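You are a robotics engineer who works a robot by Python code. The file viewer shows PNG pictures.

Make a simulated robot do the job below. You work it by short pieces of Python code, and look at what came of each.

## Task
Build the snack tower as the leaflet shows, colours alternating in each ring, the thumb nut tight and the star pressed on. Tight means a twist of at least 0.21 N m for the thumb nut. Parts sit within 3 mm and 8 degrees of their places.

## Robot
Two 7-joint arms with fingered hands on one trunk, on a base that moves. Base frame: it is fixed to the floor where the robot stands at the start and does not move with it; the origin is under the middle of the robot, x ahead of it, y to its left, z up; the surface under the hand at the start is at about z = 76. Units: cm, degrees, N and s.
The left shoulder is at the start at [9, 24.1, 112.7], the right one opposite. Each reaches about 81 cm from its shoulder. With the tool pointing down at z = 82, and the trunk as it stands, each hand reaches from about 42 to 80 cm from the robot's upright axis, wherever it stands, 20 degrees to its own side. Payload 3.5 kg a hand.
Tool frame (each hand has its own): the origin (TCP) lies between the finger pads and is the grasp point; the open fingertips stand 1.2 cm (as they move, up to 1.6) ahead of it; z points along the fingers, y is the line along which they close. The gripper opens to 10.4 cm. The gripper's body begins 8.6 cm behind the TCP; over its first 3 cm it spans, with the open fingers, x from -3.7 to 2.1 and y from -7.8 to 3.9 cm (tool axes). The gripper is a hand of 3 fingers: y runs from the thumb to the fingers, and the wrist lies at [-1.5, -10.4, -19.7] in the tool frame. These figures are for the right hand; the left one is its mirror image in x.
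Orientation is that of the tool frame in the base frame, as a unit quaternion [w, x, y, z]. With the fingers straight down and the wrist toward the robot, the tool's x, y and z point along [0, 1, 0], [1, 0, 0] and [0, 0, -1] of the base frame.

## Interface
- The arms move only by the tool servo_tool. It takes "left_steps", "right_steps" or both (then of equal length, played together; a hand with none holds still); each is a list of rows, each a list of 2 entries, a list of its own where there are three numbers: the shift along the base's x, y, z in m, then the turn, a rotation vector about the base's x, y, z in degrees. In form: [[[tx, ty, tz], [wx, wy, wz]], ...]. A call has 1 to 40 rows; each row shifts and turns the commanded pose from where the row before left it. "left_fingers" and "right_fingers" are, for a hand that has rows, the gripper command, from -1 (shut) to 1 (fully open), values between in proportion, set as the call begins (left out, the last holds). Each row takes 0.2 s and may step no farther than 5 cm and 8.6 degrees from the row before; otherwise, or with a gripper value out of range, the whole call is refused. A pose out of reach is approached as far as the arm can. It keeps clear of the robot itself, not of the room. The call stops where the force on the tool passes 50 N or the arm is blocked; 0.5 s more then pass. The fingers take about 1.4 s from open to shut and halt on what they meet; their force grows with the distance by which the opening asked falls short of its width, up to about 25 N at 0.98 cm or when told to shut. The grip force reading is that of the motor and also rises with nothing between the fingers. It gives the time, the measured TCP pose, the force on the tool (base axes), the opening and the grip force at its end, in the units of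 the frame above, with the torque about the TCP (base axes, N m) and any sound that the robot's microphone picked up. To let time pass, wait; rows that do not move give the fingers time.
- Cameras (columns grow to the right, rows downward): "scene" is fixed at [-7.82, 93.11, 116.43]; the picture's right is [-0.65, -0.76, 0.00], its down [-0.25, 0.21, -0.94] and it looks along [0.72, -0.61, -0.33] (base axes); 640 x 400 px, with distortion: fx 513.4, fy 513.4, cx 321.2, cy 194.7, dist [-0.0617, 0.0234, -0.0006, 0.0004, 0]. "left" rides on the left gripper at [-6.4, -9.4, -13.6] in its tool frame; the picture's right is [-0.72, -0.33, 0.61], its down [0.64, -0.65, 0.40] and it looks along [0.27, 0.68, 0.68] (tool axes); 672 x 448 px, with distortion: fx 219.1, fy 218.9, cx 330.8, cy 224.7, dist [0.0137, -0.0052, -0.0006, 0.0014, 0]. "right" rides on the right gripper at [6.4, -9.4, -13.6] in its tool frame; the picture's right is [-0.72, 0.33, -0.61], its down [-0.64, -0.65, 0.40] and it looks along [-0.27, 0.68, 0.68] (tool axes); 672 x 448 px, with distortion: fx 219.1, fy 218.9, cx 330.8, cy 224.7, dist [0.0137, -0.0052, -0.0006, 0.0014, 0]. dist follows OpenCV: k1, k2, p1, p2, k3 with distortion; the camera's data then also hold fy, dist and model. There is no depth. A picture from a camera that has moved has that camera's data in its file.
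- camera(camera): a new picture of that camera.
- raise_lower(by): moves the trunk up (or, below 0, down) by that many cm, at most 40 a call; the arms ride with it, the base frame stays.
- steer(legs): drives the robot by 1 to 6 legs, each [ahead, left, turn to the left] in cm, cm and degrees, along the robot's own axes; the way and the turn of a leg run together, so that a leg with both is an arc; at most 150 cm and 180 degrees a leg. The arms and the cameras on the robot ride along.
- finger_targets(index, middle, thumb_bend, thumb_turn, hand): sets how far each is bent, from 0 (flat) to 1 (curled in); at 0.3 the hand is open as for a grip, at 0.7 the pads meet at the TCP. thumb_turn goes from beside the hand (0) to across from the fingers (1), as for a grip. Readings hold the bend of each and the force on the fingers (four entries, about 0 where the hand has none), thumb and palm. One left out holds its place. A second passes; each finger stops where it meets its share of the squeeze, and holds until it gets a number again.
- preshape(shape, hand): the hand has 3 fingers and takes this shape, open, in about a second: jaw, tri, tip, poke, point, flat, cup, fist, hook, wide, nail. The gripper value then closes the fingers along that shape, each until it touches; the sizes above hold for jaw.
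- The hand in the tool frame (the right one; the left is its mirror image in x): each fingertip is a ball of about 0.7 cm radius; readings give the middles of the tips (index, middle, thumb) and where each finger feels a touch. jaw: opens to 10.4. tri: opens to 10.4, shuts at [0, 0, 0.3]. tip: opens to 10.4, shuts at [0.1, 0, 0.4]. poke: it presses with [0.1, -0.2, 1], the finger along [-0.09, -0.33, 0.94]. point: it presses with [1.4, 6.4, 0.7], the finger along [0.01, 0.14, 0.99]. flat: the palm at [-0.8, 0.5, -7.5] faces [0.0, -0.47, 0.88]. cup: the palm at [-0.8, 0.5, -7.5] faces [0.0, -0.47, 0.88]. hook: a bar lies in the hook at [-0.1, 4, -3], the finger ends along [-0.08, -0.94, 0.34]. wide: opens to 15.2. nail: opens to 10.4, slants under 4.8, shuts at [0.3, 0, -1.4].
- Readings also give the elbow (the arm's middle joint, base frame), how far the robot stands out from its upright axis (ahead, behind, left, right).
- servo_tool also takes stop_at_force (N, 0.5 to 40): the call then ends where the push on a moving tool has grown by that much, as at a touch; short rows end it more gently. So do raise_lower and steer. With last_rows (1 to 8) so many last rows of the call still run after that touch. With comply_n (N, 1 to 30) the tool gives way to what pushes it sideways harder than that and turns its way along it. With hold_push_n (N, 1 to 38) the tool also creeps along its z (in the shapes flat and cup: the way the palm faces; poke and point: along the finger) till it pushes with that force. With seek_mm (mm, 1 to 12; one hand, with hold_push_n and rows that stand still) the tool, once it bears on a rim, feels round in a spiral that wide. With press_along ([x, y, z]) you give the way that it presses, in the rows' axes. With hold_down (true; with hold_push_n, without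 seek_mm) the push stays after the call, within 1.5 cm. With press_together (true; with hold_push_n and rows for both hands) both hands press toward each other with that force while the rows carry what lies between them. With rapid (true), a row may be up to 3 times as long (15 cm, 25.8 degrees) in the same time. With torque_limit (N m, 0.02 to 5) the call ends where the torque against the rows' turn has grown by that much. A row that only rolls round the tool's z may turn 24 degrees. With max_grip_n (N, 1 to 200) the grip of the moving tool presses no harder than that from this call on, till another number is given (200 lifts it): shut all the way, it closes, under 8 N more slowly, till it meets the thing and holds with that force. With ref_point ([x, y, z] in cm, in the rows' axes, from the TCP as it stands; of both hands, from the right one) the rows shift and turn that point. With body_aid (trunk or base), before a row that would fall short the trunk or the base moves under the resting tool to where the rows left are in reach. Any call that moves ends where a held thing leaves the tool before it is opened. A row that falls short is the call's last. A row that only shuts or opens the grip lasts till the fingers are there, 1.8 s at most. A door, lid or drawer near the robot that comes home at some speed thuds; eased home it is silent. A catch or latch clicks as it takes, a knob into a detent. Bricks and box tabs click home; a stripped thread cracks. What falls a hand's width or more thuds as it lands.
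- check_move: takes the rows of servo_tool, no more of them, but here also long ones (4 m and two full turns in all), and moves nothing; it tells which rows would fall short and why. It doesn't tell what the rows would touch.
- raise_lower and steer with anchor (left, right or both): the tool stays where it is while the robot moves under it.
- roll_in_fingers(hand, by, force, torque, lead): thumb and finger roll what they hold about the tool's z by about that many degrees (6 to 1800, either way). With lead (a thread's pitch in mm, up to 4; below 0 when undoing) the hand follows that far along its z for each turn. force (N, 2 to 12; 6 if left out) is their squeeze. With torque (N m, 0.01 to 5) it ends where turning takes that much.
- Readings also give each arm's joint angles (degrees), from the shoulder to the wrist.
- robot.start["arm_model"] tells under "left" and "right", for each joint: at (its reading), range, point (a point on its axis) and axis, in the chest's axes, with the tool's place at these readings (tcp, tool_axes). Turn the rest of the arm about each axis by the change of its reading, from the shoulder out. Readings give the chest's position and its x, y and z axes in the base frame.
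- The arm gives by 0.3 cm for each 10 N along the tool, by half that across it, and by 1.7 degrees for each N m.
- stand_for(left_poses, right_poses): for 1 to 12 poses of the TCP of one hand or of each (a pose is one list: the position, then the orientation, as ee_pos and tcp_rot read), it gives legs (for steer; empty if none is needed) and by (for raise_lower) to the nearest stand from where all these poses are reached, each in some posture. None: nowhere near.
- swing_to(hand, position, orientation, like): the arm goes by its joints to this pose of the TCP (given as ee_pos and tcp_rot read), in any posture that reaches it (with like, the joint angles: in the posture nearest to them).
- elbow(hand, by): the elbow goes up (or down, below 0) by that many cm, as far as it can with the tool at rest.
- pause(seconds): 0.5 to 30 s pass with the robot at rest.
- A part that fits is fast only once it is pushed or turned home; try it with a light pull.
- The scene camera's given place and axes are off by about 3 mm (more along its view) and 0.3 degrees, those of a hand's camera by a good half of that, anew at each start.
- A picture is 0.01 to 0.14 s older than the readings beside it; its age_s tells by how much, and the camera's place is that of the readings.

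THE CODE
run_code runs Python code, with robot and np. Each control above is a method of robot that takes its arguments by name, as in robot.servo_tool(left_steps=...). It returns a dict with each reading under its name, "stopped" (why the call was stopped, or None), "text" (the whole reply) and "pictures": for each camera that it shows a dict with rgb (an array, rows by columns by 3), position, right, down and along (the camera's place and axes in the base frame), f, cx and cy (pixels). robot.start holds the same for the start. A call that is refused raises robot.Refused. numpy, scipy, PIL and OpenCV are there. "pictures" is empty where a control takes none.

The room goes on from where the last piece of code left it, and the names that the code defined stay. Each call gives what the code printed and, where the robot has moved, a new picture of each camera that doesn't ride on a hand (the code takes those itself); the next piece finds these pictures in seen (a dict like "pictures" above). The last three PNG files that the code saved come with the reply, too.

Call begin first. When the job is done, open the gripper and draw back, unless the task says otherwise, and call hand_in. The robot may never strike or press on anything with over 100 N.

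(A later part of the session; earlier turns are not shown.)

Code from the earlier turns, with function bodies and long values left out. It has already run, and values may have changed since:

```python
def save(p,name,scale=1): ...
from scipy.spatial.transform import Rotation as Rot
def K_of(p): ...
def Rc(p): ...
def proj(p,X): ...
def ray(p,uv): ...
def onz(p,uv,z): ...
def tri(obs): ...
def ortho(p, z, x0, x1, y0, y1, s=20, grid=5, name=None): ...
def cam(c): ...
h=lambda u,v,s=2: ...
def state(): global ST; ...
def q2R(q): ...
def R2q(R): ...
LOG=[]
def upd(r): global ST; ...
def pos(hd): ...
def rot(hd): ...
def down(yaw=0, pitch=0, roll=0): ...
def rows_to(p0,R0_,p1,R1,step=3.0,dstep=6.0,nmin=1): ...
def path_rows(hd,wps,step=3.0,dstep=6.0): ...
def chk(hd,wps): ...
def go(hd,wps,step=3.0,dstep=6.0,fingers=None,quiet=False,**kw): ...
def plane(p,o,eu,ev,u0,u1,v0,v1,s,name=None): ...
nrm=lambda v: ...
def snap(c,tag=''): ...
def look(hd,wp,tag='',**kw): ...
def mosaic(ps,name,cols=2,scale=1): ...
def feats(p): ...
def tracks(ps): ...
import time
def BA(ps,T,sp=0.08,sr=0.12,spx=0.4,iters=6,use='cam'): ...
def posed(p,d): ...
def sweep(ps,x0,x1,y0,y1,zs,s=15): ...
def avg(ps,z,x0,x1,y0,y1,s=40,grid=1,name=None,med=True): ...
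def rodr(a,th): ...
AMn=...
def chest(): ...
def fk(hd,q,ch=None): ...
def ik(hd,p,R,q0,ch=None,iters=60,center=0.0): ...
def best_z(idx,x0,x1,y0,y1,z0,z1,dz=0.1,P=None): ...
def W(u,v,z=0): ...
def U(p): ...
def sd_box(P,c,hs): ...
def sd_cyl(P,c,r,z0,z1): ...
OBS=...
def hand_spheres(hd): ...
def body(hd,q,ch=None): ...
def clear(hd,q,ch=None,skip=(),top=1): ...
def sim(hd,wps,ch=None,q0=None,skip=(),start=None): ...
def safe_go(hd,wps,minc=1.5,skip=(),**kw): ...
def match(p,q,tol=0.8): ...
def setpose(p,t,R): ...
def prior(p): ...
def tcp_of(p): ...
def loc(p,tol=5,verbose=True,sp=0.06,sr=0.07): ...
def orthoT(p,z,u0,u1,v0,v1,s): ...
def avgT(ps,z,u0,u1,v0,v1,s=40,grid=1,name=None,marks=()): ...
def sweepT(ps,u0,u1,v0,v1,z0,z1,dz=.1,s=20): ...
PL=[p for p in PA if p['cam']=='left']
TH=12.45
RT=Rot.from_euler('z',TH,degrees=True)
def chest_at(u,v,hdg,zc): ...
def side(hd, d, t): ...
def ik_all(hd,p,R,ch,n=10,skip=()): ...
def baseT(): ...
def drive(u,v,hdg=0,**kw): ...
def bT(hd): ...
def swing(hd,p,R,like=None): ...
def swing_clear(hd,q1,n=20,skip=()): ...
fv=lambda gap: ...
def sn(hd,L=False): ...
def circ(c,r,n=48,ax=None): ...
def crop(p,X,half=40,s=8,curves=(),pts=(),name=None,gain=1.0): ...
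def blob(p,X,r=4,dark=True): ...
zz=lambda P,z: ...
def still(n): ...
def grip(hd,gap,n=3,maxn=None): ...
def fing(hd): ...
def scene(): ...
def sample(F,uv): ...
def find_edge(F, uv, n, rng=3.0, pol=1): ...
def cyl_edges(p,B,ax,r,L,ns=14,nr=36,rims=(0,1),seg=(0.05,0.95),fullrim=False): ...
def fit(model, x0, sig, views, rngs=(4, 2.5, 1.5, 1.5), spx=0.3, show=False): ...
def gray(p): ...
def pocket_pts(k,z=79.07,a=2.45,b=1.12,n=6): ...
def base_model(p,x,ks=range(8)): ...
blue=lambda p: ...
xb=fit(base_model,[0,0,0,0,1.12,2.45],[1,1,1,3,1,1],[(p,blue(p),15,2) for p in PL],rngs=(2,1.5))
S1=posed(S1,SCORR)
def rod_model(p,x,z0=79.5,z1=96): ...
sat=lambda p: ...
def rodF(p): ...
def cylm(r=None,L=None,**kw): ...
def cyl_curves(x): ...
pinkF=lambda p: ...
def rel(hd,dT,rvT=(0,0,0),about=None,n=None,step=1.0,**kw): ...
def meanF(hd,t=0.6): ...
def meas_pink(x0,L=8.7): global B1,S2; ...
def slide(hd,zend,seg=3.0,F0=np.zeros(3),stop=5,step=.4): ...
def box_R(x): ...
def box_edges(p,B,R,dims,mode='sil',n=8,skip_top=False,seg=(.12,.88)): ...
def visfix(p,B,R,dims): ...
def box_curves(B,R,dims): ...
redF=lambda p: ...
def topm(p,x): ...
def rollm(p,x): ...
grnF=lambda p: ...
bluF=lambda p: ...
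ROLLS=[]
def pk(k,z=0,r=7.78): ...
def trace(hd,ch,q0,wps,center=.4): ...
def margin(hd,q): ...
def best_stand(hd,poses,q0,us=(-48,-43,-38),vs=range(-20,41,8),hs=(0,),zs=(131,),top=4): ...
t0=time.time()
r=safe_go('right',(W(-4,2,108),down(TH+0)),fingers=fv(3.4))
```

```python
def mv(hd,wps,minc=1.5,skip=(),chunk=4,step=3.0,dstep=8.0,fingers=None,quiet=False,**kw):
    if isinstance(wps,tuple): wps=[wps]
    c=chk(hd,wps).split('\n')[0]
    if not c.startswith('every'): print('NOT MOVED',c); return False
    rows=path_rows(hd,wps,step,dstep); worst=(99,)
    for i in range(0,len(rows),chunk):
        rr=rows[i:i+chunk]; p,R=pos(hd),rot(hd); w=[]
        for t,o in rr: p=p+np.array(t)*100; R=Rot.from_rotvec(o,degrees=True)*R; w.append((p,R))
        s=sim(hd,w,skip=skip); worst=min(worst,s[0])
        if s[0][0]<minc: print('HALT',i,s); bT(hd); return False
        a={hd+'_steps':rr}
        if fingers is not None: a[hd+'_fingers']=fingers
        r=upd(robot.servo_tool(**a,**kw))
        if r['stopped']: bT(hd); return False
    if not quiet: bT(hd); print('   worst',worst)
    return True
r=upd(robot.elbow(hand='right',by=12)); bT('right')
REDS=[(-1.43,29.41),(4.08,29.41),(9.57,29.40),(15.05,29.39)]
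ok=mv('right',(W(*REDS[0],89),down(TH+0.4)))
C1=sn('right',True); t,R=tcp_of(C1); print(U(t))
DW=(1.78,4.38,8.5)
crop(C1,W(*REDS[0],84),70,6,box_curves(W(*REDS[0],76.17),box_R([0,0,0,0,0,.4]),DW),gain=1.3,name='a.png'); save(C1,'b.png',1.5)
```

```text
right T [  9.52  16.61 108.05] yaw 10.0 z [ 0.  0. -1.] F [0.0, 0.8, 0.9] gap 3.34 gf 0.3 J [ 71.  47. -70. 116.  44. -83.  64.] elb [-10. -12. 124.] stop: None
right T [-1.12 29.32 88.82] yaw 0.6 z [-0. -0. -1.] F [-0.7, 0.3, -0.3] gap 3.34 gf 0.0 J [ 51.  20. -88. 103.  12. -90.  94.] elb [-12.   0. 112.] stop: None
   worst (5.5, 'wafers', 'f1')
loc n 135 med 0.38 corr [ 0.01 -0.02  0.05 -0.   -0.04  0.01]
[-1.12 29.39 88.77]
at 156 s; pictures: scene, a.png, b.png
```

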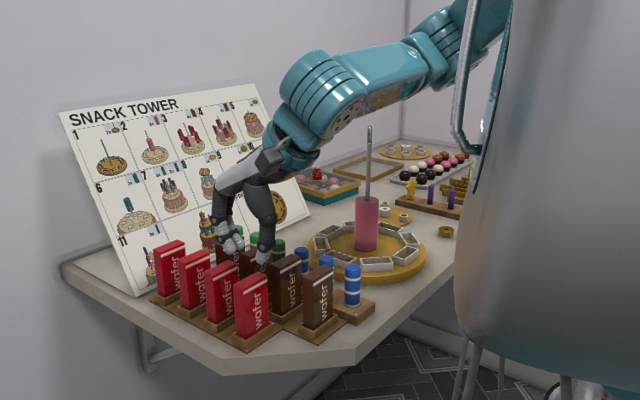

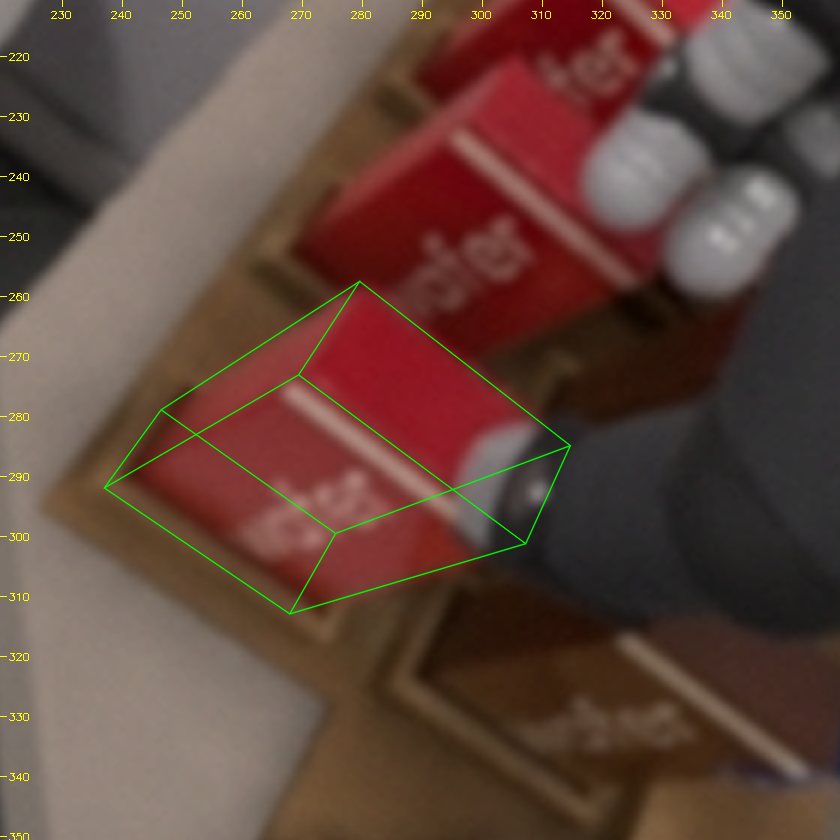

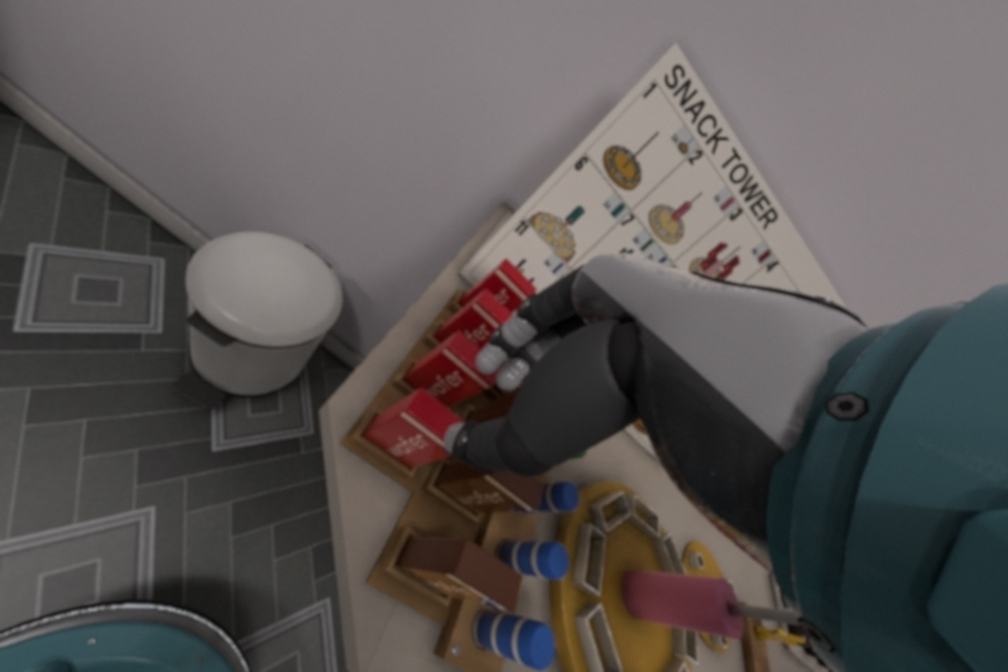

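```python
def est(hd,L=False):
    p=sn(hd,L); t,R=tcp_of(p); return U(t),R,p
def fine(hd,tT,R1,tol=0.08,L=False,it=3,**kw):
    for k in range(it):
        t,R,p=est(hd,L); d=np.array(tT)-t; w=RT.inv().apply((R1*R.inv()).as_rotvec(degrees=True))
        if np.linalg.norm(d[:2])<tol and abs(d[2])<2*tol and np.linalg.norm(w)<.3: break
        r=rel(hd,d,w,step=.7,**kw)
        if r['stopped']: bT(hd); break
    return t,R,p
u0,v0=REDS[0]; Rg=down(TH+.4)
t,R,p=fine('right',[u0+.07,v0,86.6],Rg); print(t)
r=rel('right',[0,0,83.2-86.6],step=.5,stop_at_force=3); bT('right'); fing('right')
t,R,p=fine('right',[u0+.07,v0,83.2],Rg,stop_at_force=3); print(t)
r=grip('right',None,n=6,maxn=7); fing('right'); print(meanF('right'))
```

```text
[-1.3  29.55 86.7 ]
right T [-1.43 29.4  83.13] yaw 0.1 z [-0.01 -0.   -1.  ] F [0.3, -0.3, -0.3] gap 3.34 gf 0.0 J [ 47.  18. -91.  94.   8. -82.  97.] elb [-13.   1. 110.] stop: None
{'force': [0.3, -0.3, -0.3], 'mean force': [-0.13, -0.53, -0.23], 'ft_torque': [0.01, 0.01, -0.04], 'finger_gap': 3.34, 'gripper_force': 0.0, 'bend': [0.57, 0.57, 0.58, 1.0], 'finger forces': [0.0, 0.1, 0.1, 0.0, 0.1, 0.0], 'fingertips': [[0.65, 2.38, 0.42], [-1.09, 2.46, 0.4], [0.04, -2.55, 0.35]], 'touch': [[0.45, 1.71, 0.41], [-1.2, 1.6, 0.38], [-0.08, -2.0, 0.34]]}
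[-1.35 29.29 83.15]
{'force': [-0.7, -0.6, 0.3], 'mean force': [-0.05, -0.02, 0.06], 'ft_torque': [0.01, 0.0, -0.02], 'finger_gap': 1.44, 'gripper_force': 6.9, 'bend': [0.65, 0.65, 0.65, 1.0], 'finger forces': [3.6, 2.5, 0.0, 0.1, 6.3, 0.0], 'fingertips': [[0.57, 1.4, 0.43], [-1.1, 1.42, 0.4], [-0.02, -1.5, 0.35]], 'touch': [[0.64, 0.84, 0.39], [-1.13, 0.79, 0.39], [0.07, -0.88, 0.36]]}
[-0.06 -0.35 -0.11]
at 168 s; pictures: scene
```

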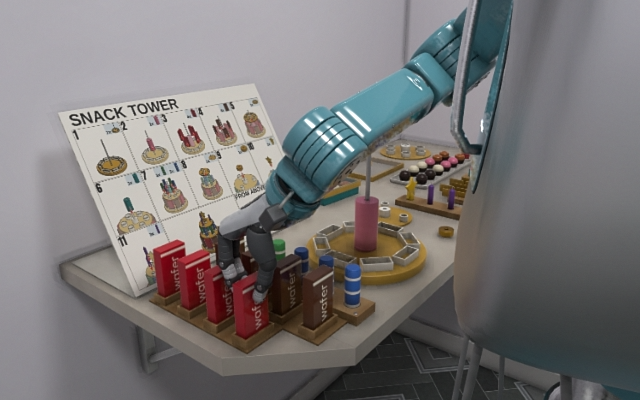

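```python
r=rel('right',[0,0,2.5],step=.3,stop_at_force=4); bT('right'); print(meanF('right'))
ok=not r['stopped'] and mv('right',(pos('right')+[0,0,10],None),skip=('wafers',),step=2)
ok=ok and mv('right',[(W(-8.5,14,96),down(TH)),(pk(4,96),down(TH))],step=2.5)
ok=ok and mv('right',(pk(4,88.5),down(TH)),step=2,skip=('pink',))
def waferm(p,x): return box_edges(p,W(*x[:3]),box_R(x),x[6:9],skip_top=True)
def wshow(x,views,name='a.png',extra=(),pts=()):
    mosaic([crop(q,W(x[0],x[1],x[2]+3),55,6,box_curves(W(*x[:3]),box_R(x),x[6:9])+list(extra),pts=pts,gain=1.3 if q['cam']!='scene' else 1) for q in views],name)
C1=sn('right',True); S2=scene(); t,R=tcp_of(C1); print(U(t)); fing('right')
x0=np.r_[U(t)+[-.05,.1,-7.0],0,0,0,DW]
wshow(x0,[C1,S2],'b.png'); save(C1,'c.png',1.5)
```

```text
right T [-1.32 29.61 85.8 ] yaw 0.6 z [ 0.  0. -1.] F [-0.3, 0.5, 0.8] gap 1.44 gf 7.1 J [ 48.  19. -89.  98.   9. -85.  95.] elb [-13.   0. 111.] stop: None
[ 0.04 -0.16 -0.29]
right T [-1.25 29.31 95.77] yaw 0.6 z [ 0.  0. -1.] F [-0.5, 0.0, 0.0] gap 1.43 gf 7.2 J [  56.   21.  -83.  113.   18. -100.   92.] elb [-10.  -0. 114.] stop: None
   worst (9.2, 'rod', 'elbow')
NOT MOVED right hand would fall short: row 5, 6, 7 (row 5: joint 4 at its end (1 is at the shoulder); short by 3.1 cm and 0.0 degrees; the last pose is in reach with the trunk moved by 5.0 cm; with body_aid the robot looks for a place from which the rows are in reach)
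loc n 94 med 0.40 corr [ 0.01  0.    0.04 -0.02 -0.01  0.01]
[-1.19 29.34 95.78]
{'force': [-0.7, 0.6, -0.4], 'mean force': [-0.26, -0.48, -0.46], 'ft_torque': [0.02, 0.0, -0.03], 'finger_gap': 1.43, 'gripper_force': 6.9, 'bend': [0.65, 0.65, 0.65, 1.0], 'finger forces': [3.7, 2.4, 0.1, 0.1, 6.2, 0.0], 'fingertips': [[0.57, 1.4, 0.43], [-1.1, 1.42, 0.4], [-0.02, -1.5, 0.35]], 'touch': [[0.59, 0.86, 0.46], [-1.07, 0.94, 0.41], [-0.01, -0.81, 0.24]]}
at 173 s; pictures: scene, b.png, c.png
```

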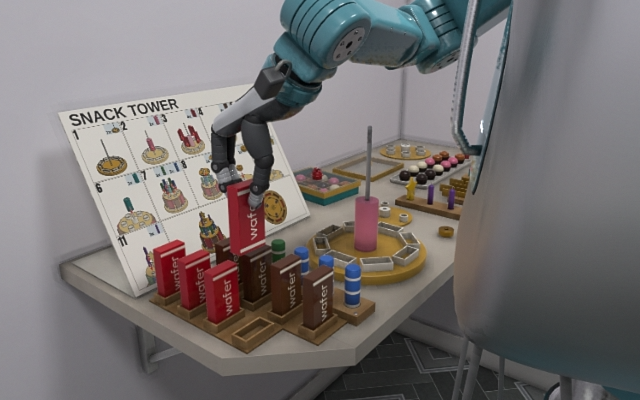

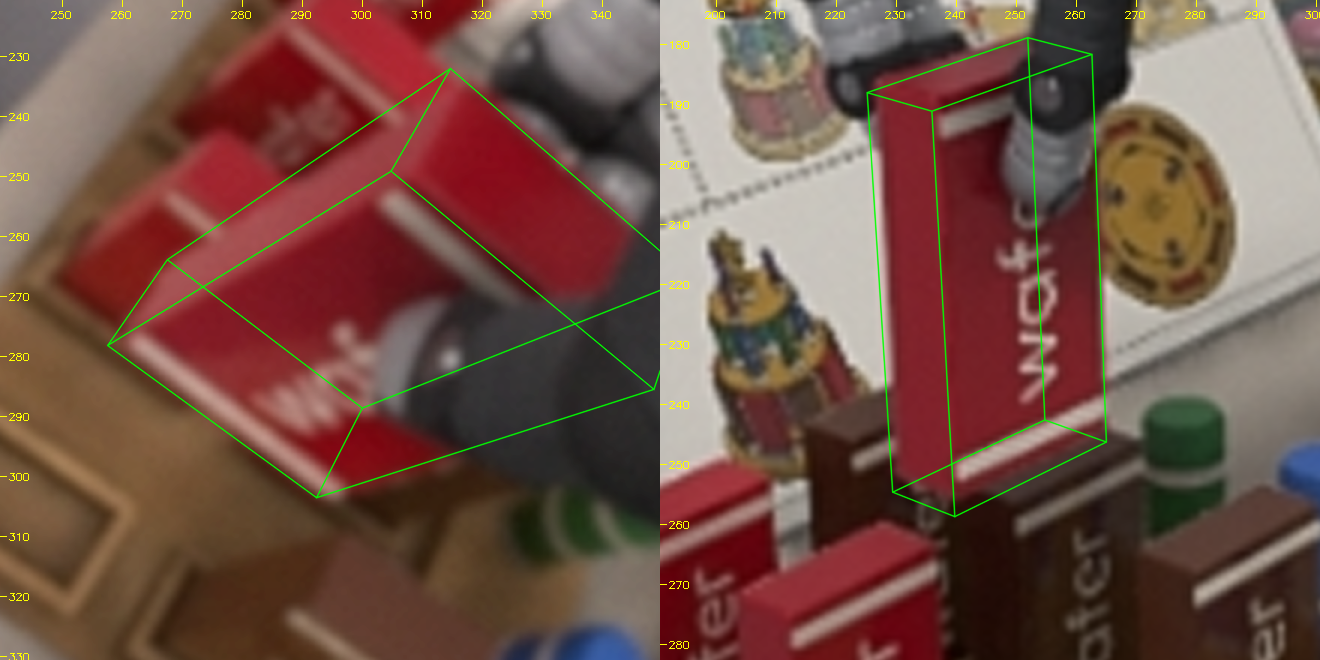

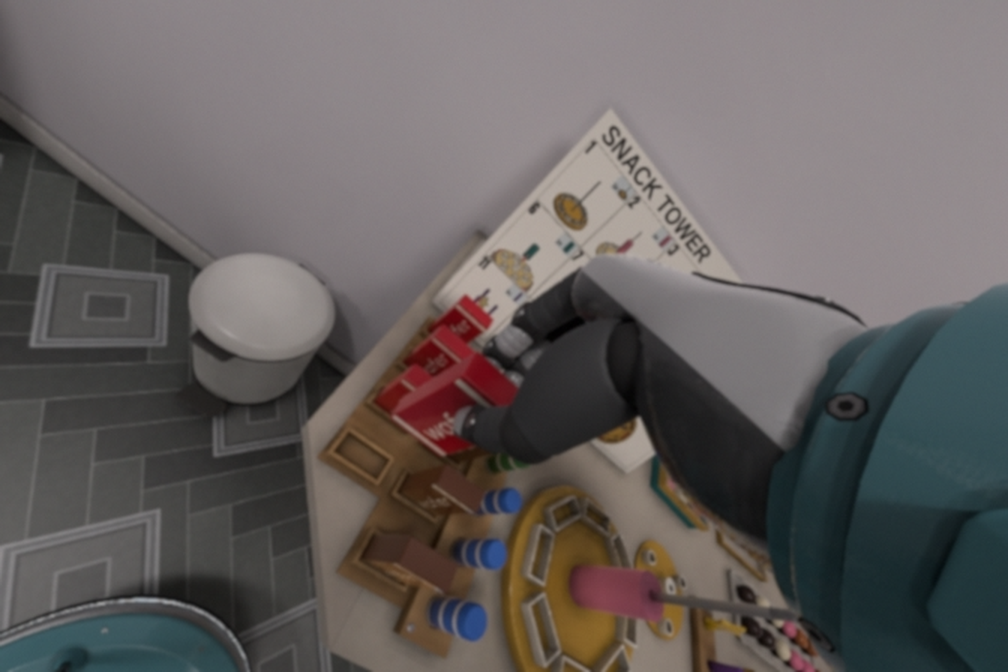

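```python
drive(-53,26,5)
ok=mv('right',[(W(-9,14,96),down(TH)),(pk(4,96),down(TH))],step=2.5)
ok=ok and mv('right',(pk(4,88.5),down(TH)),step=2,skip=('pink',))
C1=sn('right',True); S2=scene(); t,R=tcp_of(C1); print(U(t))
x0=np.r_[U(t)+[0,.1,-6.7],0,0,0,1.78,4.38,8.25]
def wfit(x0,views,F,thr,sig=[.3,.3,.5,3,3,3,.1,.1,.5],model=None):
    B,R_,D=W(*x0[:3]),box_R(x0),x0[6:9]
    return fit(model or waferm,x0,sig,[(visfix(q,B,R_,D),F(q),thr,1) for q in views],rngs=(3,2,1.5,1.5))
red2=lambda p:p['rgb'][...,0].astype(float)-1.5*p['rgb'][...,1]+0.3*p['rgb'][...,2]
x=wfit(x0,[C1,S2],red2,12,model=lambda p,x:box_edges(p,W(*x[:3]),box_R(x),x[6:9])); print(x,fit.info,fit.sd)
wshow(x,[C1,S2],pts=base_model(None,xb)[0]); save(C1,'c.png',1.5)
```

```text
base [-52.94  25.85   5.15] None [46.8, 24.0, 61.4, 37.7]
right T [-8.08 -0.08 96.18] yaw 0.1 z [ 0.  0. -1.] F [-0.3, 0.1, -0.1] gap 0.4 gf 0.0 J [ 54.  69. -78. 124.  28. -62.  74.] elb [-34. -24. 124.] stop: stopped in row 3 (right hand): the held thing left the tool; the commanded pose is now the measured one
loc n 226 med 0.51 corr [-0.01 -0.05  0.04 -0.01  0.01  0.04]
[-8.   -0.02 96.14]
[-7.97  0.09 89.6  -0.91 -1.18 -2.13  1.81  4.4   8.4 ] ([0, 6], 0.16) [0.19 0.27 0.36 1.89 2.66 2.3  0.09 0.1  0.36]
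at 180 s; pictures: scene, a.png, c.png
```

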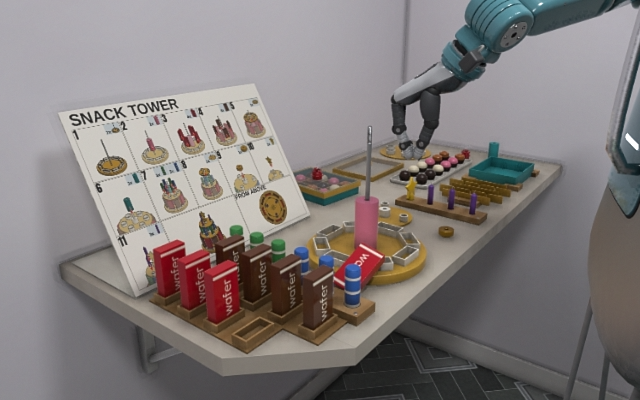

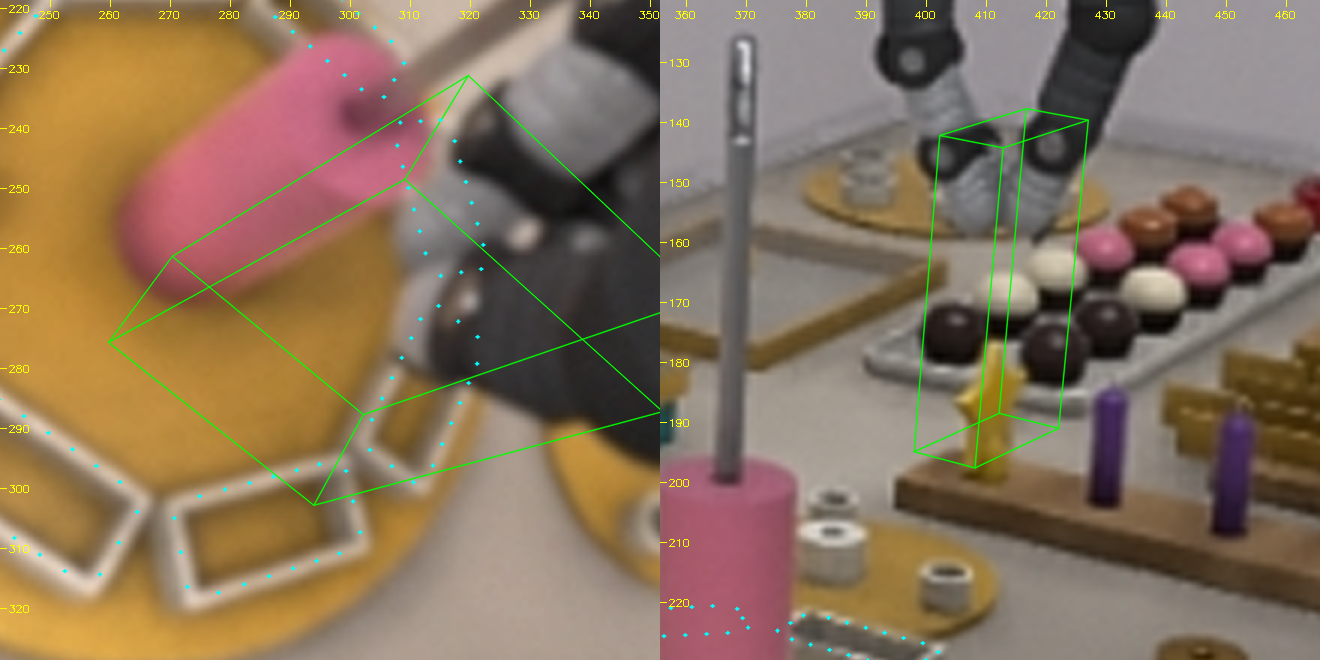

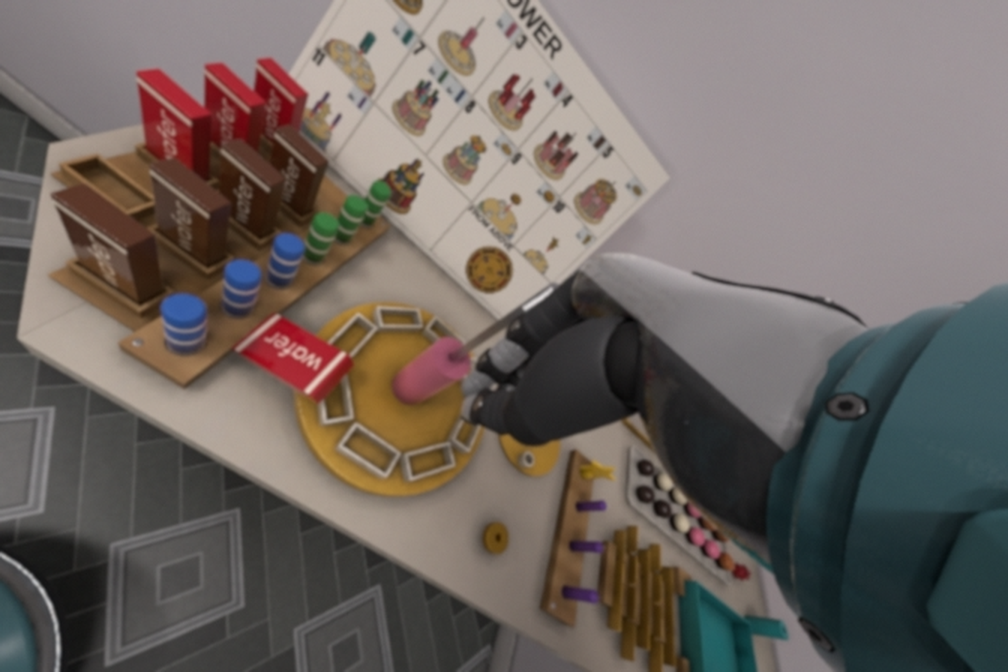

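```python
import re
for txt in LOG[-9:]:
    print([l for l in txt.split('\n') if not l.startswith('left') and not any(l.startswith(w) for w in ('chest','stands','trunk','right_shape','right_tcp','right joints','right_bend'))]); print()
```

```text
['time_s: 170.5', 'right_ee_pos: [41.63, 62.99, 85.77]', 'right_force: [-0.4, -0.5, -1.0]', 'right_mean force: [0.07, -0.15, -0.29]', 'right_ft_torque: [-0.01, 0.0, 0.04]', 'right_finger_gap: 1.44', 'right_gripper_force: 7.7', 'right_finger forces: [3.8, 2.4, 0.0, 0.1, 6.3, 0.0]', 'right_fingertips: [[0.57, 1.4, 0.43], [-1.1, 1.42, 0.4], [-0.02, -1.5, 0.35]]', 'right_touch: [[0.59, 0.9, 0.38], [-1.12, 0.92, 0.44], [0.01, -0.93, 0.36]]', 'right_joint angles: [48.5, 18.8, -88.8, 98.5, 8.8, -85.4, 94.9]', 'right_elbow: [36.71, 31.66, 110.9]', 'robot x, y, heading: [1.54, 51.13, 22.3]']

['time_s: 171.7', 'right_ee_pos: [41.8, 62.75, 93.68]', 'right_force: [-0.2, -0.1, -0.1]', 'right_ft_torque: [0.03, -0.01, 0.02]', 'right_finger_gap: 1.44', 'right_gripper_force: 6.9', 'right_finger forces: [3.8, 2.5, 0.0, 0.1, 6.2, 0.1]', 'right_fingertips: [[0.57, 1.4, 0.43], [-1.1, 1.42, 0.4], [-0.02, -1.5, 0.35]]', 'right_touch: [[0.62, 0.91, 0.45], [-1.08, 0.88, 0.38], [-0.02, -0.89, 0.27]]', 'right_joint angles: [53.9, 20.8, -83.7, 110.5, 15.6, -96.6, 91.9]', 'right_elbow: [38.63, 31.4, 113.01]', 'robot x, y, heading: [1.54, 51.13, 22.3]']

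['time_s: 172.4', 'right_ee_pos: [41.75, 62.74, 95.77]', 'right_force: [-0.5, 0.0, 0.0]', 'right_ft_torque: [0.0, -0.02, 0.0]', 'right_finger_gap: 1.43', 'right_gripper_force: 7.2', 'right_finger forces: [3.7, 2.4, 0.0, 0.0, 6.3, 0.0]', 'right_fingertips: [[0.57, 1.4, 0.43], [-1.1, 1.42, 0.4], [-0.02, -1.5, 0.35]]', 'right_touch: [[0.56, 0.92, 0.43], [-1.05, 0.92, 0.36], [0.01, -0.9, 0.34]]', 'right_joint angles: [56.3, 20.8, -82.9, 113.0, 18.1, -99.5, 92.0]', 'right_elbow: [39.47, 31.98, 114.16]', 'robot x, y, heading: [1.54, 51.13, 22.3]']

['time_s: 172.9', 'right_ee_pos: [41.75, 62.74, 95.78]', 'right_force: [-0.7, 0.6, -0.4]', 'right_mean force: [-0.26, -0.48, -0.46]', 'right_ft_torque: [0.02, 0.0, -0.03]', 'right_finger_gap: 1.43', 'right_gripper_force: 6.9', 'right_finger forces: [3.7, 2.4, 0.1, 0.1, 6.2, 0.0]', 'right_fingertips: [[0.57, 1.4, 0.43], [-1.1, 1.42, 0.4], [-0.02, -1.5, 0.35]]', 'right_touch: [[0.59, 0.86, 0.46], [-1.07, 0.94, 0.41], [-0.01, -0.81, 0.24]]', 'right_joint angles: [56.3, 20.8, -82.9, 113.0, 18.2, -99.5, 91.9]', 'right_elbow: [39.47, 31.98, 114.16]', 'robot x, y, heading: [1.54, 51.13, 22.3]']

['time_s: 175.1', 'right_ee_pos: [33.15, 56.64, 95.8]', 'right_force: [0.3, 0.7, -0.6]', 'right_ft_torque: [0.02, -0.02, -0.02]', 'right_finger_gap: 1.5', 'right_gripper_force: 6.9', 'right_finger forces: [3.7, 2.6, 0.0, 0.1, 6.2, 0.1]', 'right_fingertips: [[0.57, 1.4, 0.43], [-1.07, 1.3, 0.23], [-0.02, -1.5, 0.35]]', 'right_touch: [[0.64, 0.92, 0.37], [-0.97, 0.75, 0.35], [0.0, -1.03, 0.26]]', 'right_joint angles: [56.3, 20.7, -82.9, 113.0, 18.2, -99.6, 92.0]', 'right_elbow: [27.87, 26.01, 113.96]', 'robot x, y, heading: [-7.98, 48.22, 17.6]']

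['time_s: 176.4', 'right_ee_pos: [36.45, 48.24, 95.72]', 'right_force: [0.0, 0.3, -0.3]', 'right_ft_torque: [-0.03, -0.01, -0.02]', 'right_finger_gap: 1.5', 'right_gripper_force: 6.9', 'right_finger forces: [3.7, 2.6, 0.0, 0.0, 6.3, 0.1]', 'right_fingertips: [[0.57, 1.4, 0.43], [-1.07, 1.3, 0.23], [-0.02, -1.5, 0.35]]', 'right_touch: [[0.58, 0.9, 0.47], [-1.07, 0.81, 0.34], [-0.04, -0.97, 0.32]]', 'right_joint angles: [56.0, 39.3, -81.3, 121.8, 20.6, -88.3, 85.7]', 'right_elbow: [27.53, 16.81, 116.44]', 'robot x, y, heading: [-8.01, 48.21, 17.6]']

['time_s: 177.8', 'right_ee_pos: [39.05, 39.52, 95.9]', 'right_force: [0.3, -0.2, 0.3]', 'right_ft_torque: [-0.03, 0.02, 0.0]', 'right_finger_gap: 1.51', 'right_gripper_force: 7.2', 'right_finger forces: [3.5, 2.6, 0.1, 0.0, 6.3, 0.0]', 'right_fingertips: [[0.57, 1.4, 0.43], [-1.07, 1.3, 0.23], [-0.02, -1.5, 0.35]]', 'right_touch: [[0.64, 0.98, 0.39], [-1.01, 0.81, 0.39], [-0.03, -0.99, 0.26]]', 'right_joint angles: [55.5, 57.1, -80.2, 125.3, 23.9, -74.7, 80.5]', 'right_elbow: [24.7, 8.52, 120.29]', 'robot x, y, heading: [-8.01, 48.21, 17.6]']

['time_s: 179.2', 'right_ee_pos: [41.42, 32.57, 96.18]', 'right_force: [-0.3, 0.1, -0.1]', 'right_ft_torque: [0.0, 0.02, 0.0]', 'right_finger_gap: 0.4', 'right_gripper_force: 0.0', 'right_finger forces: [0.0, 0.1, 0.0, 0.0, 0.0, 0.0]', 'right_fingertips: [[0.59, 0.86, 0.36], [-1.04, 0.83, 0.44], [0.0, -0.94, 0.28]]', 'right_joint angles: [54.1, 69.4, -78.1, 124.1, 28.0, -62.5, 74.4]', 'right_elbow: [21.59, 3.9, 123.53]', 'robot x, y, heading: [-8.01, 48.21, 17.6]', 'heard: thud', 'stopped in row 3 (right hand): the held thing left the tool; the commanded pose is now the measured one']

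['time_s: 179.8', 'right_ee_pos: [41.45, 32.59, 96.19]', 'right_force: [0.1, -1.0, 0.1]', 'right_mean force: [-0.05, -0.03, 0.19]', 'right_ft_torque: [0.01, 0.0, 0.02]', 'right_finger_gap: 0.0', 'right_gripper_force: 7.1', 'right_finger forces: [0.0, 0.0, 0.1, 0.1, 0.0, 0.0]', 'right_fingertips: [[0.68, 0.4, 0.35], [-1.08, 0.38, 0.49], [-0.03, -0.66, 0.34]]', 'right_joint angles: [54.1, 69.4, -78.1, 124.1, 28.1, -62.5, 74.4]', 'right_elbow: [21.59, 3.9, 123.53]', 'robot x, y, heading: [-8.01, 48.21, 17.6]']
at 180 s; pictures: none, as the robot has not moved
```

```python
D1=C1; 
mv('right',(W(-6,-4,98),down(TH+20)),fingers=fv(6)); D2=sn('right',True)
mv('right',(W(-10,4,98),down(TH-15,-5))); D3=sn('right',True); S2=scene()
mosaic([crop(q,W(-5,10,79),55,6,gain=1.3 if q['cam']!='scene' else 1,pts=base_model(None,xb)[0]) for q in (D1,D2,D3,S2)],'a.png')
```

```text
right T [-5.9  -3.89 98.12] yaw 19.8 z [ 0.  0. -1.] F [0.5, -0.2, 0.8] gap 5.88 gf 0.0 J [ 60.  77. -79. 115.  51. -42.  38.] elb [-36. -26. 126.] stop: None
   worst (2.6, 'rod', 'f1')
loc n 201 med 0.37 corr [ 0.01 -0.02  0.03  0.05  0.02 -0.03]
right T [-10.2    3.9   97.95] yaw -14.6 z [-0.08  0.02 -1.  ] F [-1.0, 0.7, -0.8] gap 5.9 gf 0.2 J [ 58.  60. -77. 128.  33. -86.  89.] elb [-30. -21. 122.] stop: None
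   worst (2.6, 'rod', 'f1')
loc n 209 med 0.52 corr [-0.02  0.05  0.08 -0.07 -0.06  0.07]
at 184 s; pictures: scene, a.png
```

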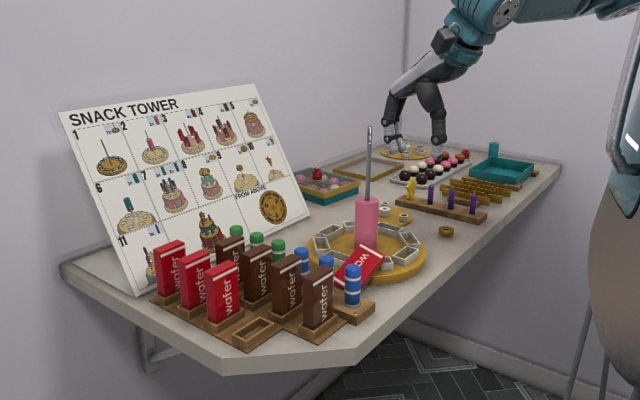

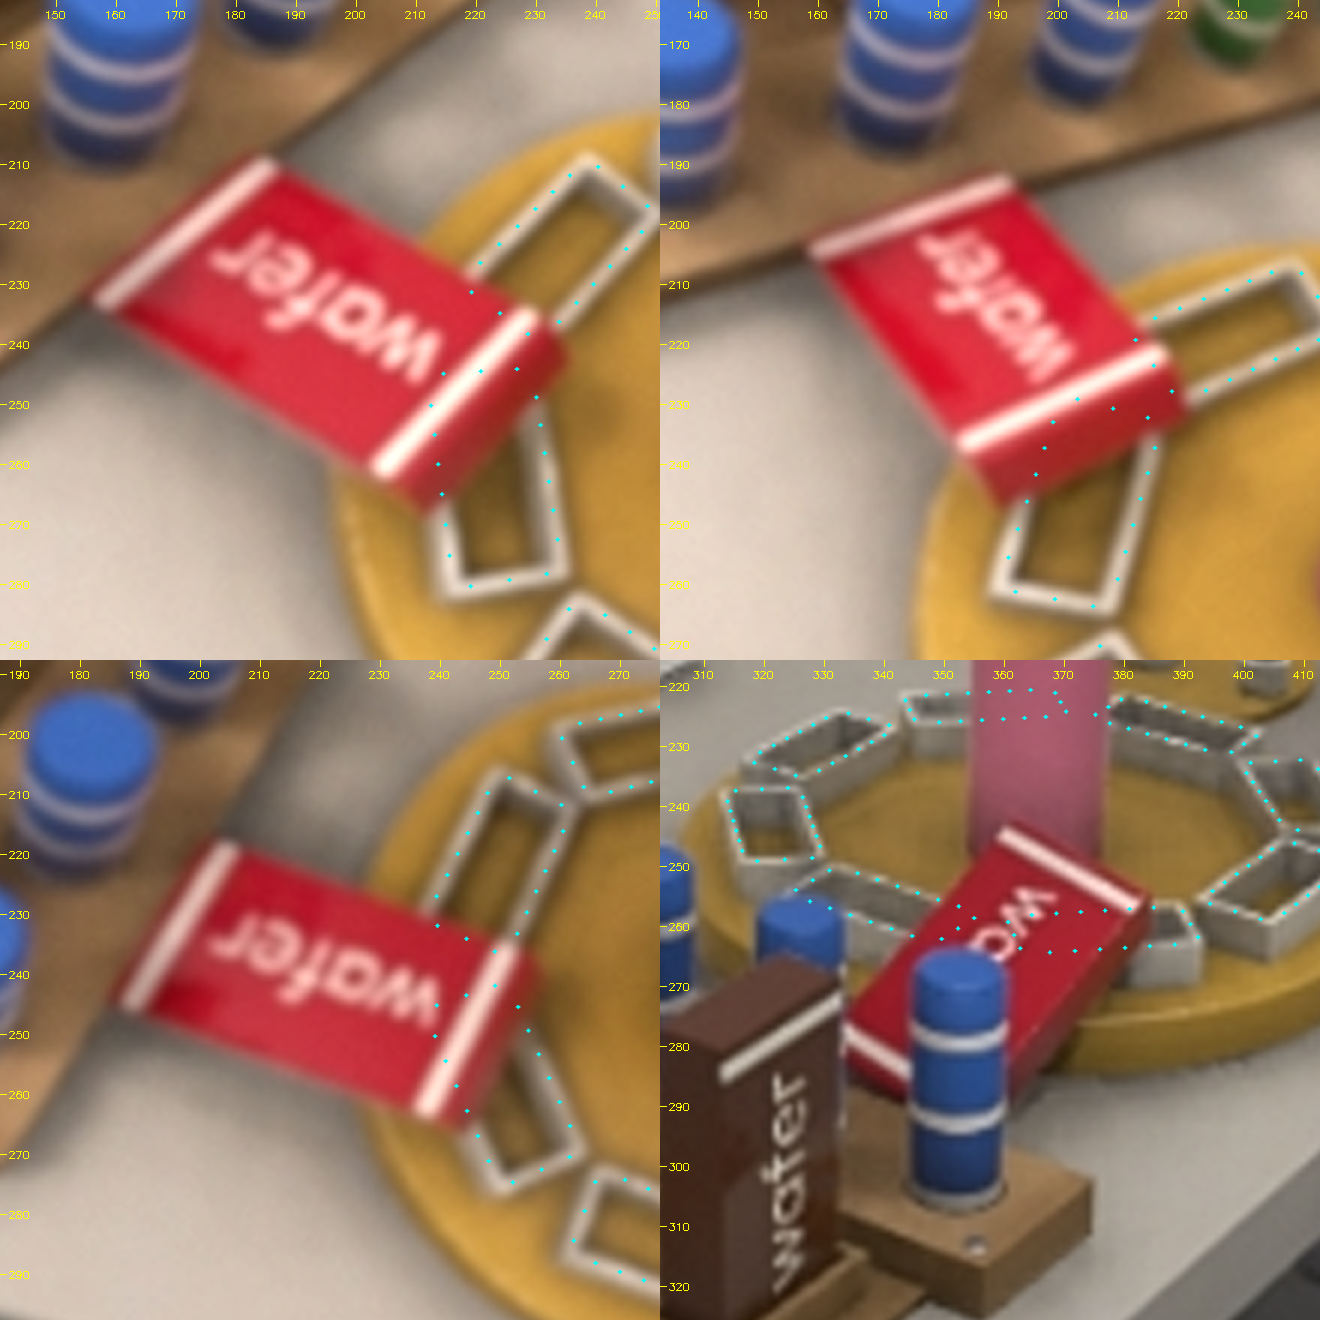

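```python
cs=[tri([(D1,(184.3,207.7)),(D3,(203.8,217.3)),(D2,(191.5,190))])[0],tri([(D1,(155.3,232.2)),(D3,(185.7,245.2)),(D2,(157,203.5))])[0],tri([(D1,(205.3,263.5)),(D3,(240.2,264.8)),(S2,(384.2,254.8))])[0],tri([(D1,(230.8,234.7)),(D3,(254.2,235.2)),(S2,(361,242.3))])[0]]
cs=np.array(cs); print(U(cs))
ez=nrm(cs[0]+cs[1]-cs[2]-cs[3]); ey=cs[3]-cs[2]+cs[0]-cs[1]; ey=nrm(ey-ez*(ey@ez)); ex=np.cross(ey,ez)
if ex[2]>0: ex,ey=-ex,-ey
Rw0=Rot.from_matrix(np.c_[ex,ey,ez]); Bw0=(cs[2]+cs[3])/2+0.89*ex
def freem(p,x): return box_edges(p,Bw0+x[:3],Rot.from_rotvec(x[3:6],degrees=True)*Rw0,x[6:9])
redw=lambda p:np.maximum(p['rgb'][...,0].astype(float)-1.6*p['rgb'][...,1]+.4*p['rgb'][...,2],-10)
x=fit(freem,[0]*6+[1.78,4.38,8.3],[.5]*3+[5]*3+[.1,.1,.4],[(visfix(q,Bw0,Rw0,DW),redw(q),12,1) for q in (D1,D2,D3,S2)],rngs=(3,2,1.5,1.5)); print(x,fit.info,fit.sd)
Bw=Bw0+x[:3]; Rw=Rot.from_rotvec(x[3:6],degrees=True)*Rw0; Dw=x[6:9]
print(U(Bw),(RT.inv()*Rw).as_matrix()); print(U(np.vstack(box_curves(Bw,Rw,Dw)[:2])))
mosaic([crop(q,W(-5,10,79),55,6,box_curves(Bw,Rw,Dw),gain=1.1) for q in (D1,D2,D3,S2)],'a.png')
```

```text
[[-2.68 13.67 79.27]
 [-6.85 13.82 77.8 ]
 [-7.72  6.85 81.31]
 [-3.4   6.92 82.27]]
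[-0.02 -0.18  0.12 -2.8  -0.2  -1.46  1.86  4.19  8.44] ([52, 52, 50, 39], 0.2) [0.02 0.02 0.02 0.47 0.51 0.3  0.05 0.01 0.04]
[-5.4   6.33 81.14] [[ 0.23 -0.97  0.12]
 [-0.49 -0.    0.87]
 [-0.84 -0.26 -0.47]]
[[-3.59  6.79 82.47]
 [-3.16  5.88 80.9 ]
 [-7.21  5.87 79.82]
 [-7.64  6.77 81.39]
 [-3.59  6.79 82.47]
 [-2.55 14.16 78.5 ]
 [-2.13 13.25 76.93]
 [-6.18 13.24 75.85]
 [-6.6  14.15 77.42]
 [-2.55 14.16 78.5 ]]
at 184 s; pictures: a.png
```

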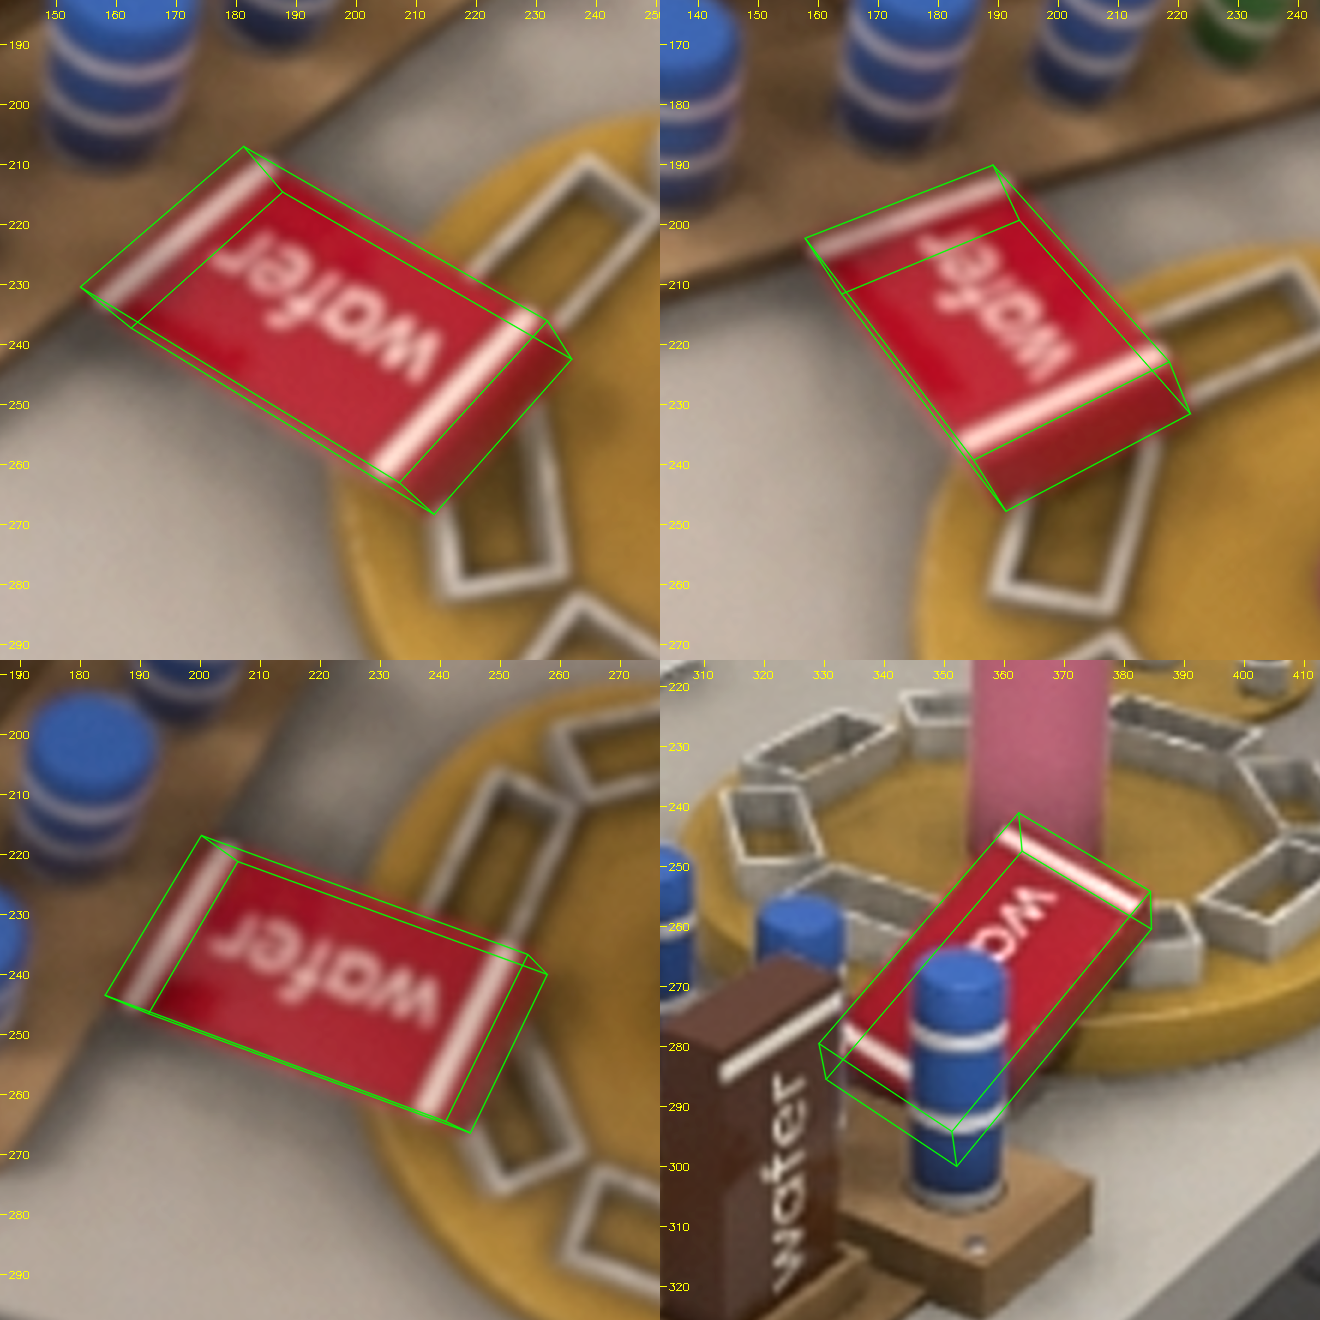

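```python
M=Rw.as_matrix(); wx,wy,wz=M.T   # wx: into the wafer from its upper face, wz: toward its top
def toolR(beta):
    z=np.cos(np.radians(beta-90))*wx+np.sin(np.radians(beta-90))*wz; y=-wy; return Rot.from_matrix(np.c_[np.cross(y,z),y,z])
Rpick=toolR(97); zd=Rpick.apply([0,0,1]); Gp=Bw+3.85*wz-0.35*zd
print(U(Gp),(RT.inv()*Rpick).as_matrix())
for rl in ROLLS[:3]:
    P=circ(W(rl[0],rl[1],83.15),1.06); Q=Rpick.inv().apply(P-Gp); print('roll in tool',Q[Q[:,0].argmin()])
Rfin=side('right',0,97)
def trace2(hd,ch,q0,wps,center=.4,skip=()):
    q=np.array(q0,float); p,R=wps[0]; q,e=ik(hd,p,R,q,ch,center=center); print('   ',q.round(0),round(e,2),clear(hd,q,ch,skip))
    for p1,R1 in wps[1:]:
        w=(R1*R.inv()).as_rotvec(); n=len(rows_to(p,R,p1,R1,4,10)); em=0
        for i in range(1,n+1): q,e=ik(hd,p+(p1-p)*i/n,Rot.from_rotvec(w*i/n)*R,q,ch,center=center,iters=30); em=max(em,e)
        print('   ',q.round(0),round(em,2),clear(hd,q,ch,skip)); p,R=p1,R1
    return q
wp=[(Gp,Rpick),(Gp+[0,0,12],Rpick),(W(-8,7,92),side('right',45,40)),(W(-8,3,91),side('right',10,70)),(pk(4,89),Rfin),(pk(4,81.8),Rfin)]
for st in [(-53,26,5,131),(-60,26,0,125),(-64,30,0,118),(-62,36,-10,120)]:
    print(st); trace2('right',chest_at(*st),ST['right_joint angles'],wp,skip=('rolls','wafers'))
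for o in ik_all('right',pk(4,81.8),Rfin,chest_at(-64,30,0,118),12): print(o)
```

```text
[-5.01  9.82 79.65] [[ 0.09  0.97  0.24]
 [ 0.93  0.   -0.38]
 [-0.36  0.26 -0.9 ]]
roll in tool [ 3.56 -2.32 -6.03]
roll in tool [ 3.99  2.12 -4.93]
roll in tool [ 4.43  6.56 -3.82]
(-53, 26, 5, 131)
    [ 25.  24. -65.  85. -28. -75.  72.] 0.0 (4.6, 'table', 'th1')
    [ 10.  13. -34. 110. -34. -80.  35.] 0.0 (8.9, 'rod', 'f1')
    [-12.  16. -11. 123. -13. -58.  87.] 0.0 (6.3, 'rod', 'f1')
    [-17.   4. -15. 106. -75. -49. 161.] 0.0 (7.9, 'pink', 'f1')
    [-23. -17.   5.  99. -93. -29. 170.] 12.23 (6.6, 'low', 'f1')
    [-30.  -9.   0.  89. -85. -31. 170.] 23.46 (9.8, 'table', 'f1')
(-60, 26, 0, 125)
    [ 40.  20. -68.  83. -17. -75.  63.] 0.0 (4.6, 'table', 'th1')
    [ 31.  12. -40. 102. -23. -85.  32.] 0.0 (8.9, 'rod', 'f1')
    [ 11.  17. -18. 119.  -6. -71.  84.] 0.0 (6.3, 'rod', 'f1')
    [ -2.  -1. -15. 107. -62. -49. 140.] 0.0 (7.9, 'pink', 'f1')
    [ -9. -10.  -3.  94. -92. -37. 170.] 9.69 (5.0, 'low', 'f1')
    [ -8. -13.   1.  86. -92. -32. 170.] 15.31 (2.0, 'table', 'f1')
(-64, 30, 0, 118)
    [ 51.  29. -67.  94.  -7. -79.  59.] 0.0 (4.6, 'table', 'th1')
    [ 47.  22. -43. 107.  -8. -93.  33.] 0.0 (8.9, 'rod', 'f1')
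    [ 24.  27. -15. 122.   8. -80.  84.] 0.0 (6.3, 'rod', 'f1')
    [  6.   0.  -8. 117. -46. -54. 120.] 0.0 (7.9, 'pink', 'f1')
    [  1. -14.   5. 100. -94. -29. 170.] 5.3 (5.2, 'low', 'f1')
    [ -4. -18.  10.  91. -96. -23. 170.] 13.17 (1.8, 'table', 'f1')
(-62, 36, -10, 120)
    [ 51.  24. -68.  86.  -7. -68.  54.] 0.0 (4.6, 'table', 'th1')
    [ 50.  22. -50. 101.  -3. -83.  34.] 0.0 (8.9, 'rod', 'f1')
    [ 30.  30. -24. 112.  15. -70.  83.] 0.0 (6.3, 'rod', 'f1')
    [  9.  -0.  -8. 109. -38. -44. 115.] 0.0 (7.9, 'pink', 'f1')
    [  5. -15.   7.  92. -94. -18. 170.] 6.16 (5.3, 'low', 'f1')
    [  6. -14.   8.  84. -91. -16. 170.] 6.94 (1.7, 'table', 'f1')
(36, array([ 14.,  13., -28.,  75.,  89.,  64.,  25.]), (2.6, 'low', 'f1'), array([-51.,   1.,  88.]))
(26, array([ 10.,   3., -13.,  75.,  74.,  53.,  27.]), (2.6, 'low', 'f1'), array([-53.,   5.,  88.]))
(22, array([  38.,   30.,  -78.,   75.,  -53.,  -93., -145.]), (2.6, 'low', 'f1'), array([-42.,  -7.,  94.]))
(21, array([  28.,   26.,  -59.,   75.,  -66.,  -84., -151.]), (2.6, 'low', 'f1'), array([-46.,  -5.,  92.]))
(19, array([  10.,    3.,  -14.,   75., -105.,  -53., -153.]), (2.6, 'low', 'f1'), array([-53.,   5.,  88.]))
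(17, array([   9.,   -6.,   -1.,   75., -121.,  -44., -148.]), (2.6, 'low', 'f1'), array([-53.,   9.,  88.]))
(13, array([  9., -10.,   6.,  75.,  50.,  40.,  36.]), (2.6, 'low', 'f1'), array([-53.,  11.,  88.]))
at 184 s; pictures: none, as the robot has not moved
```

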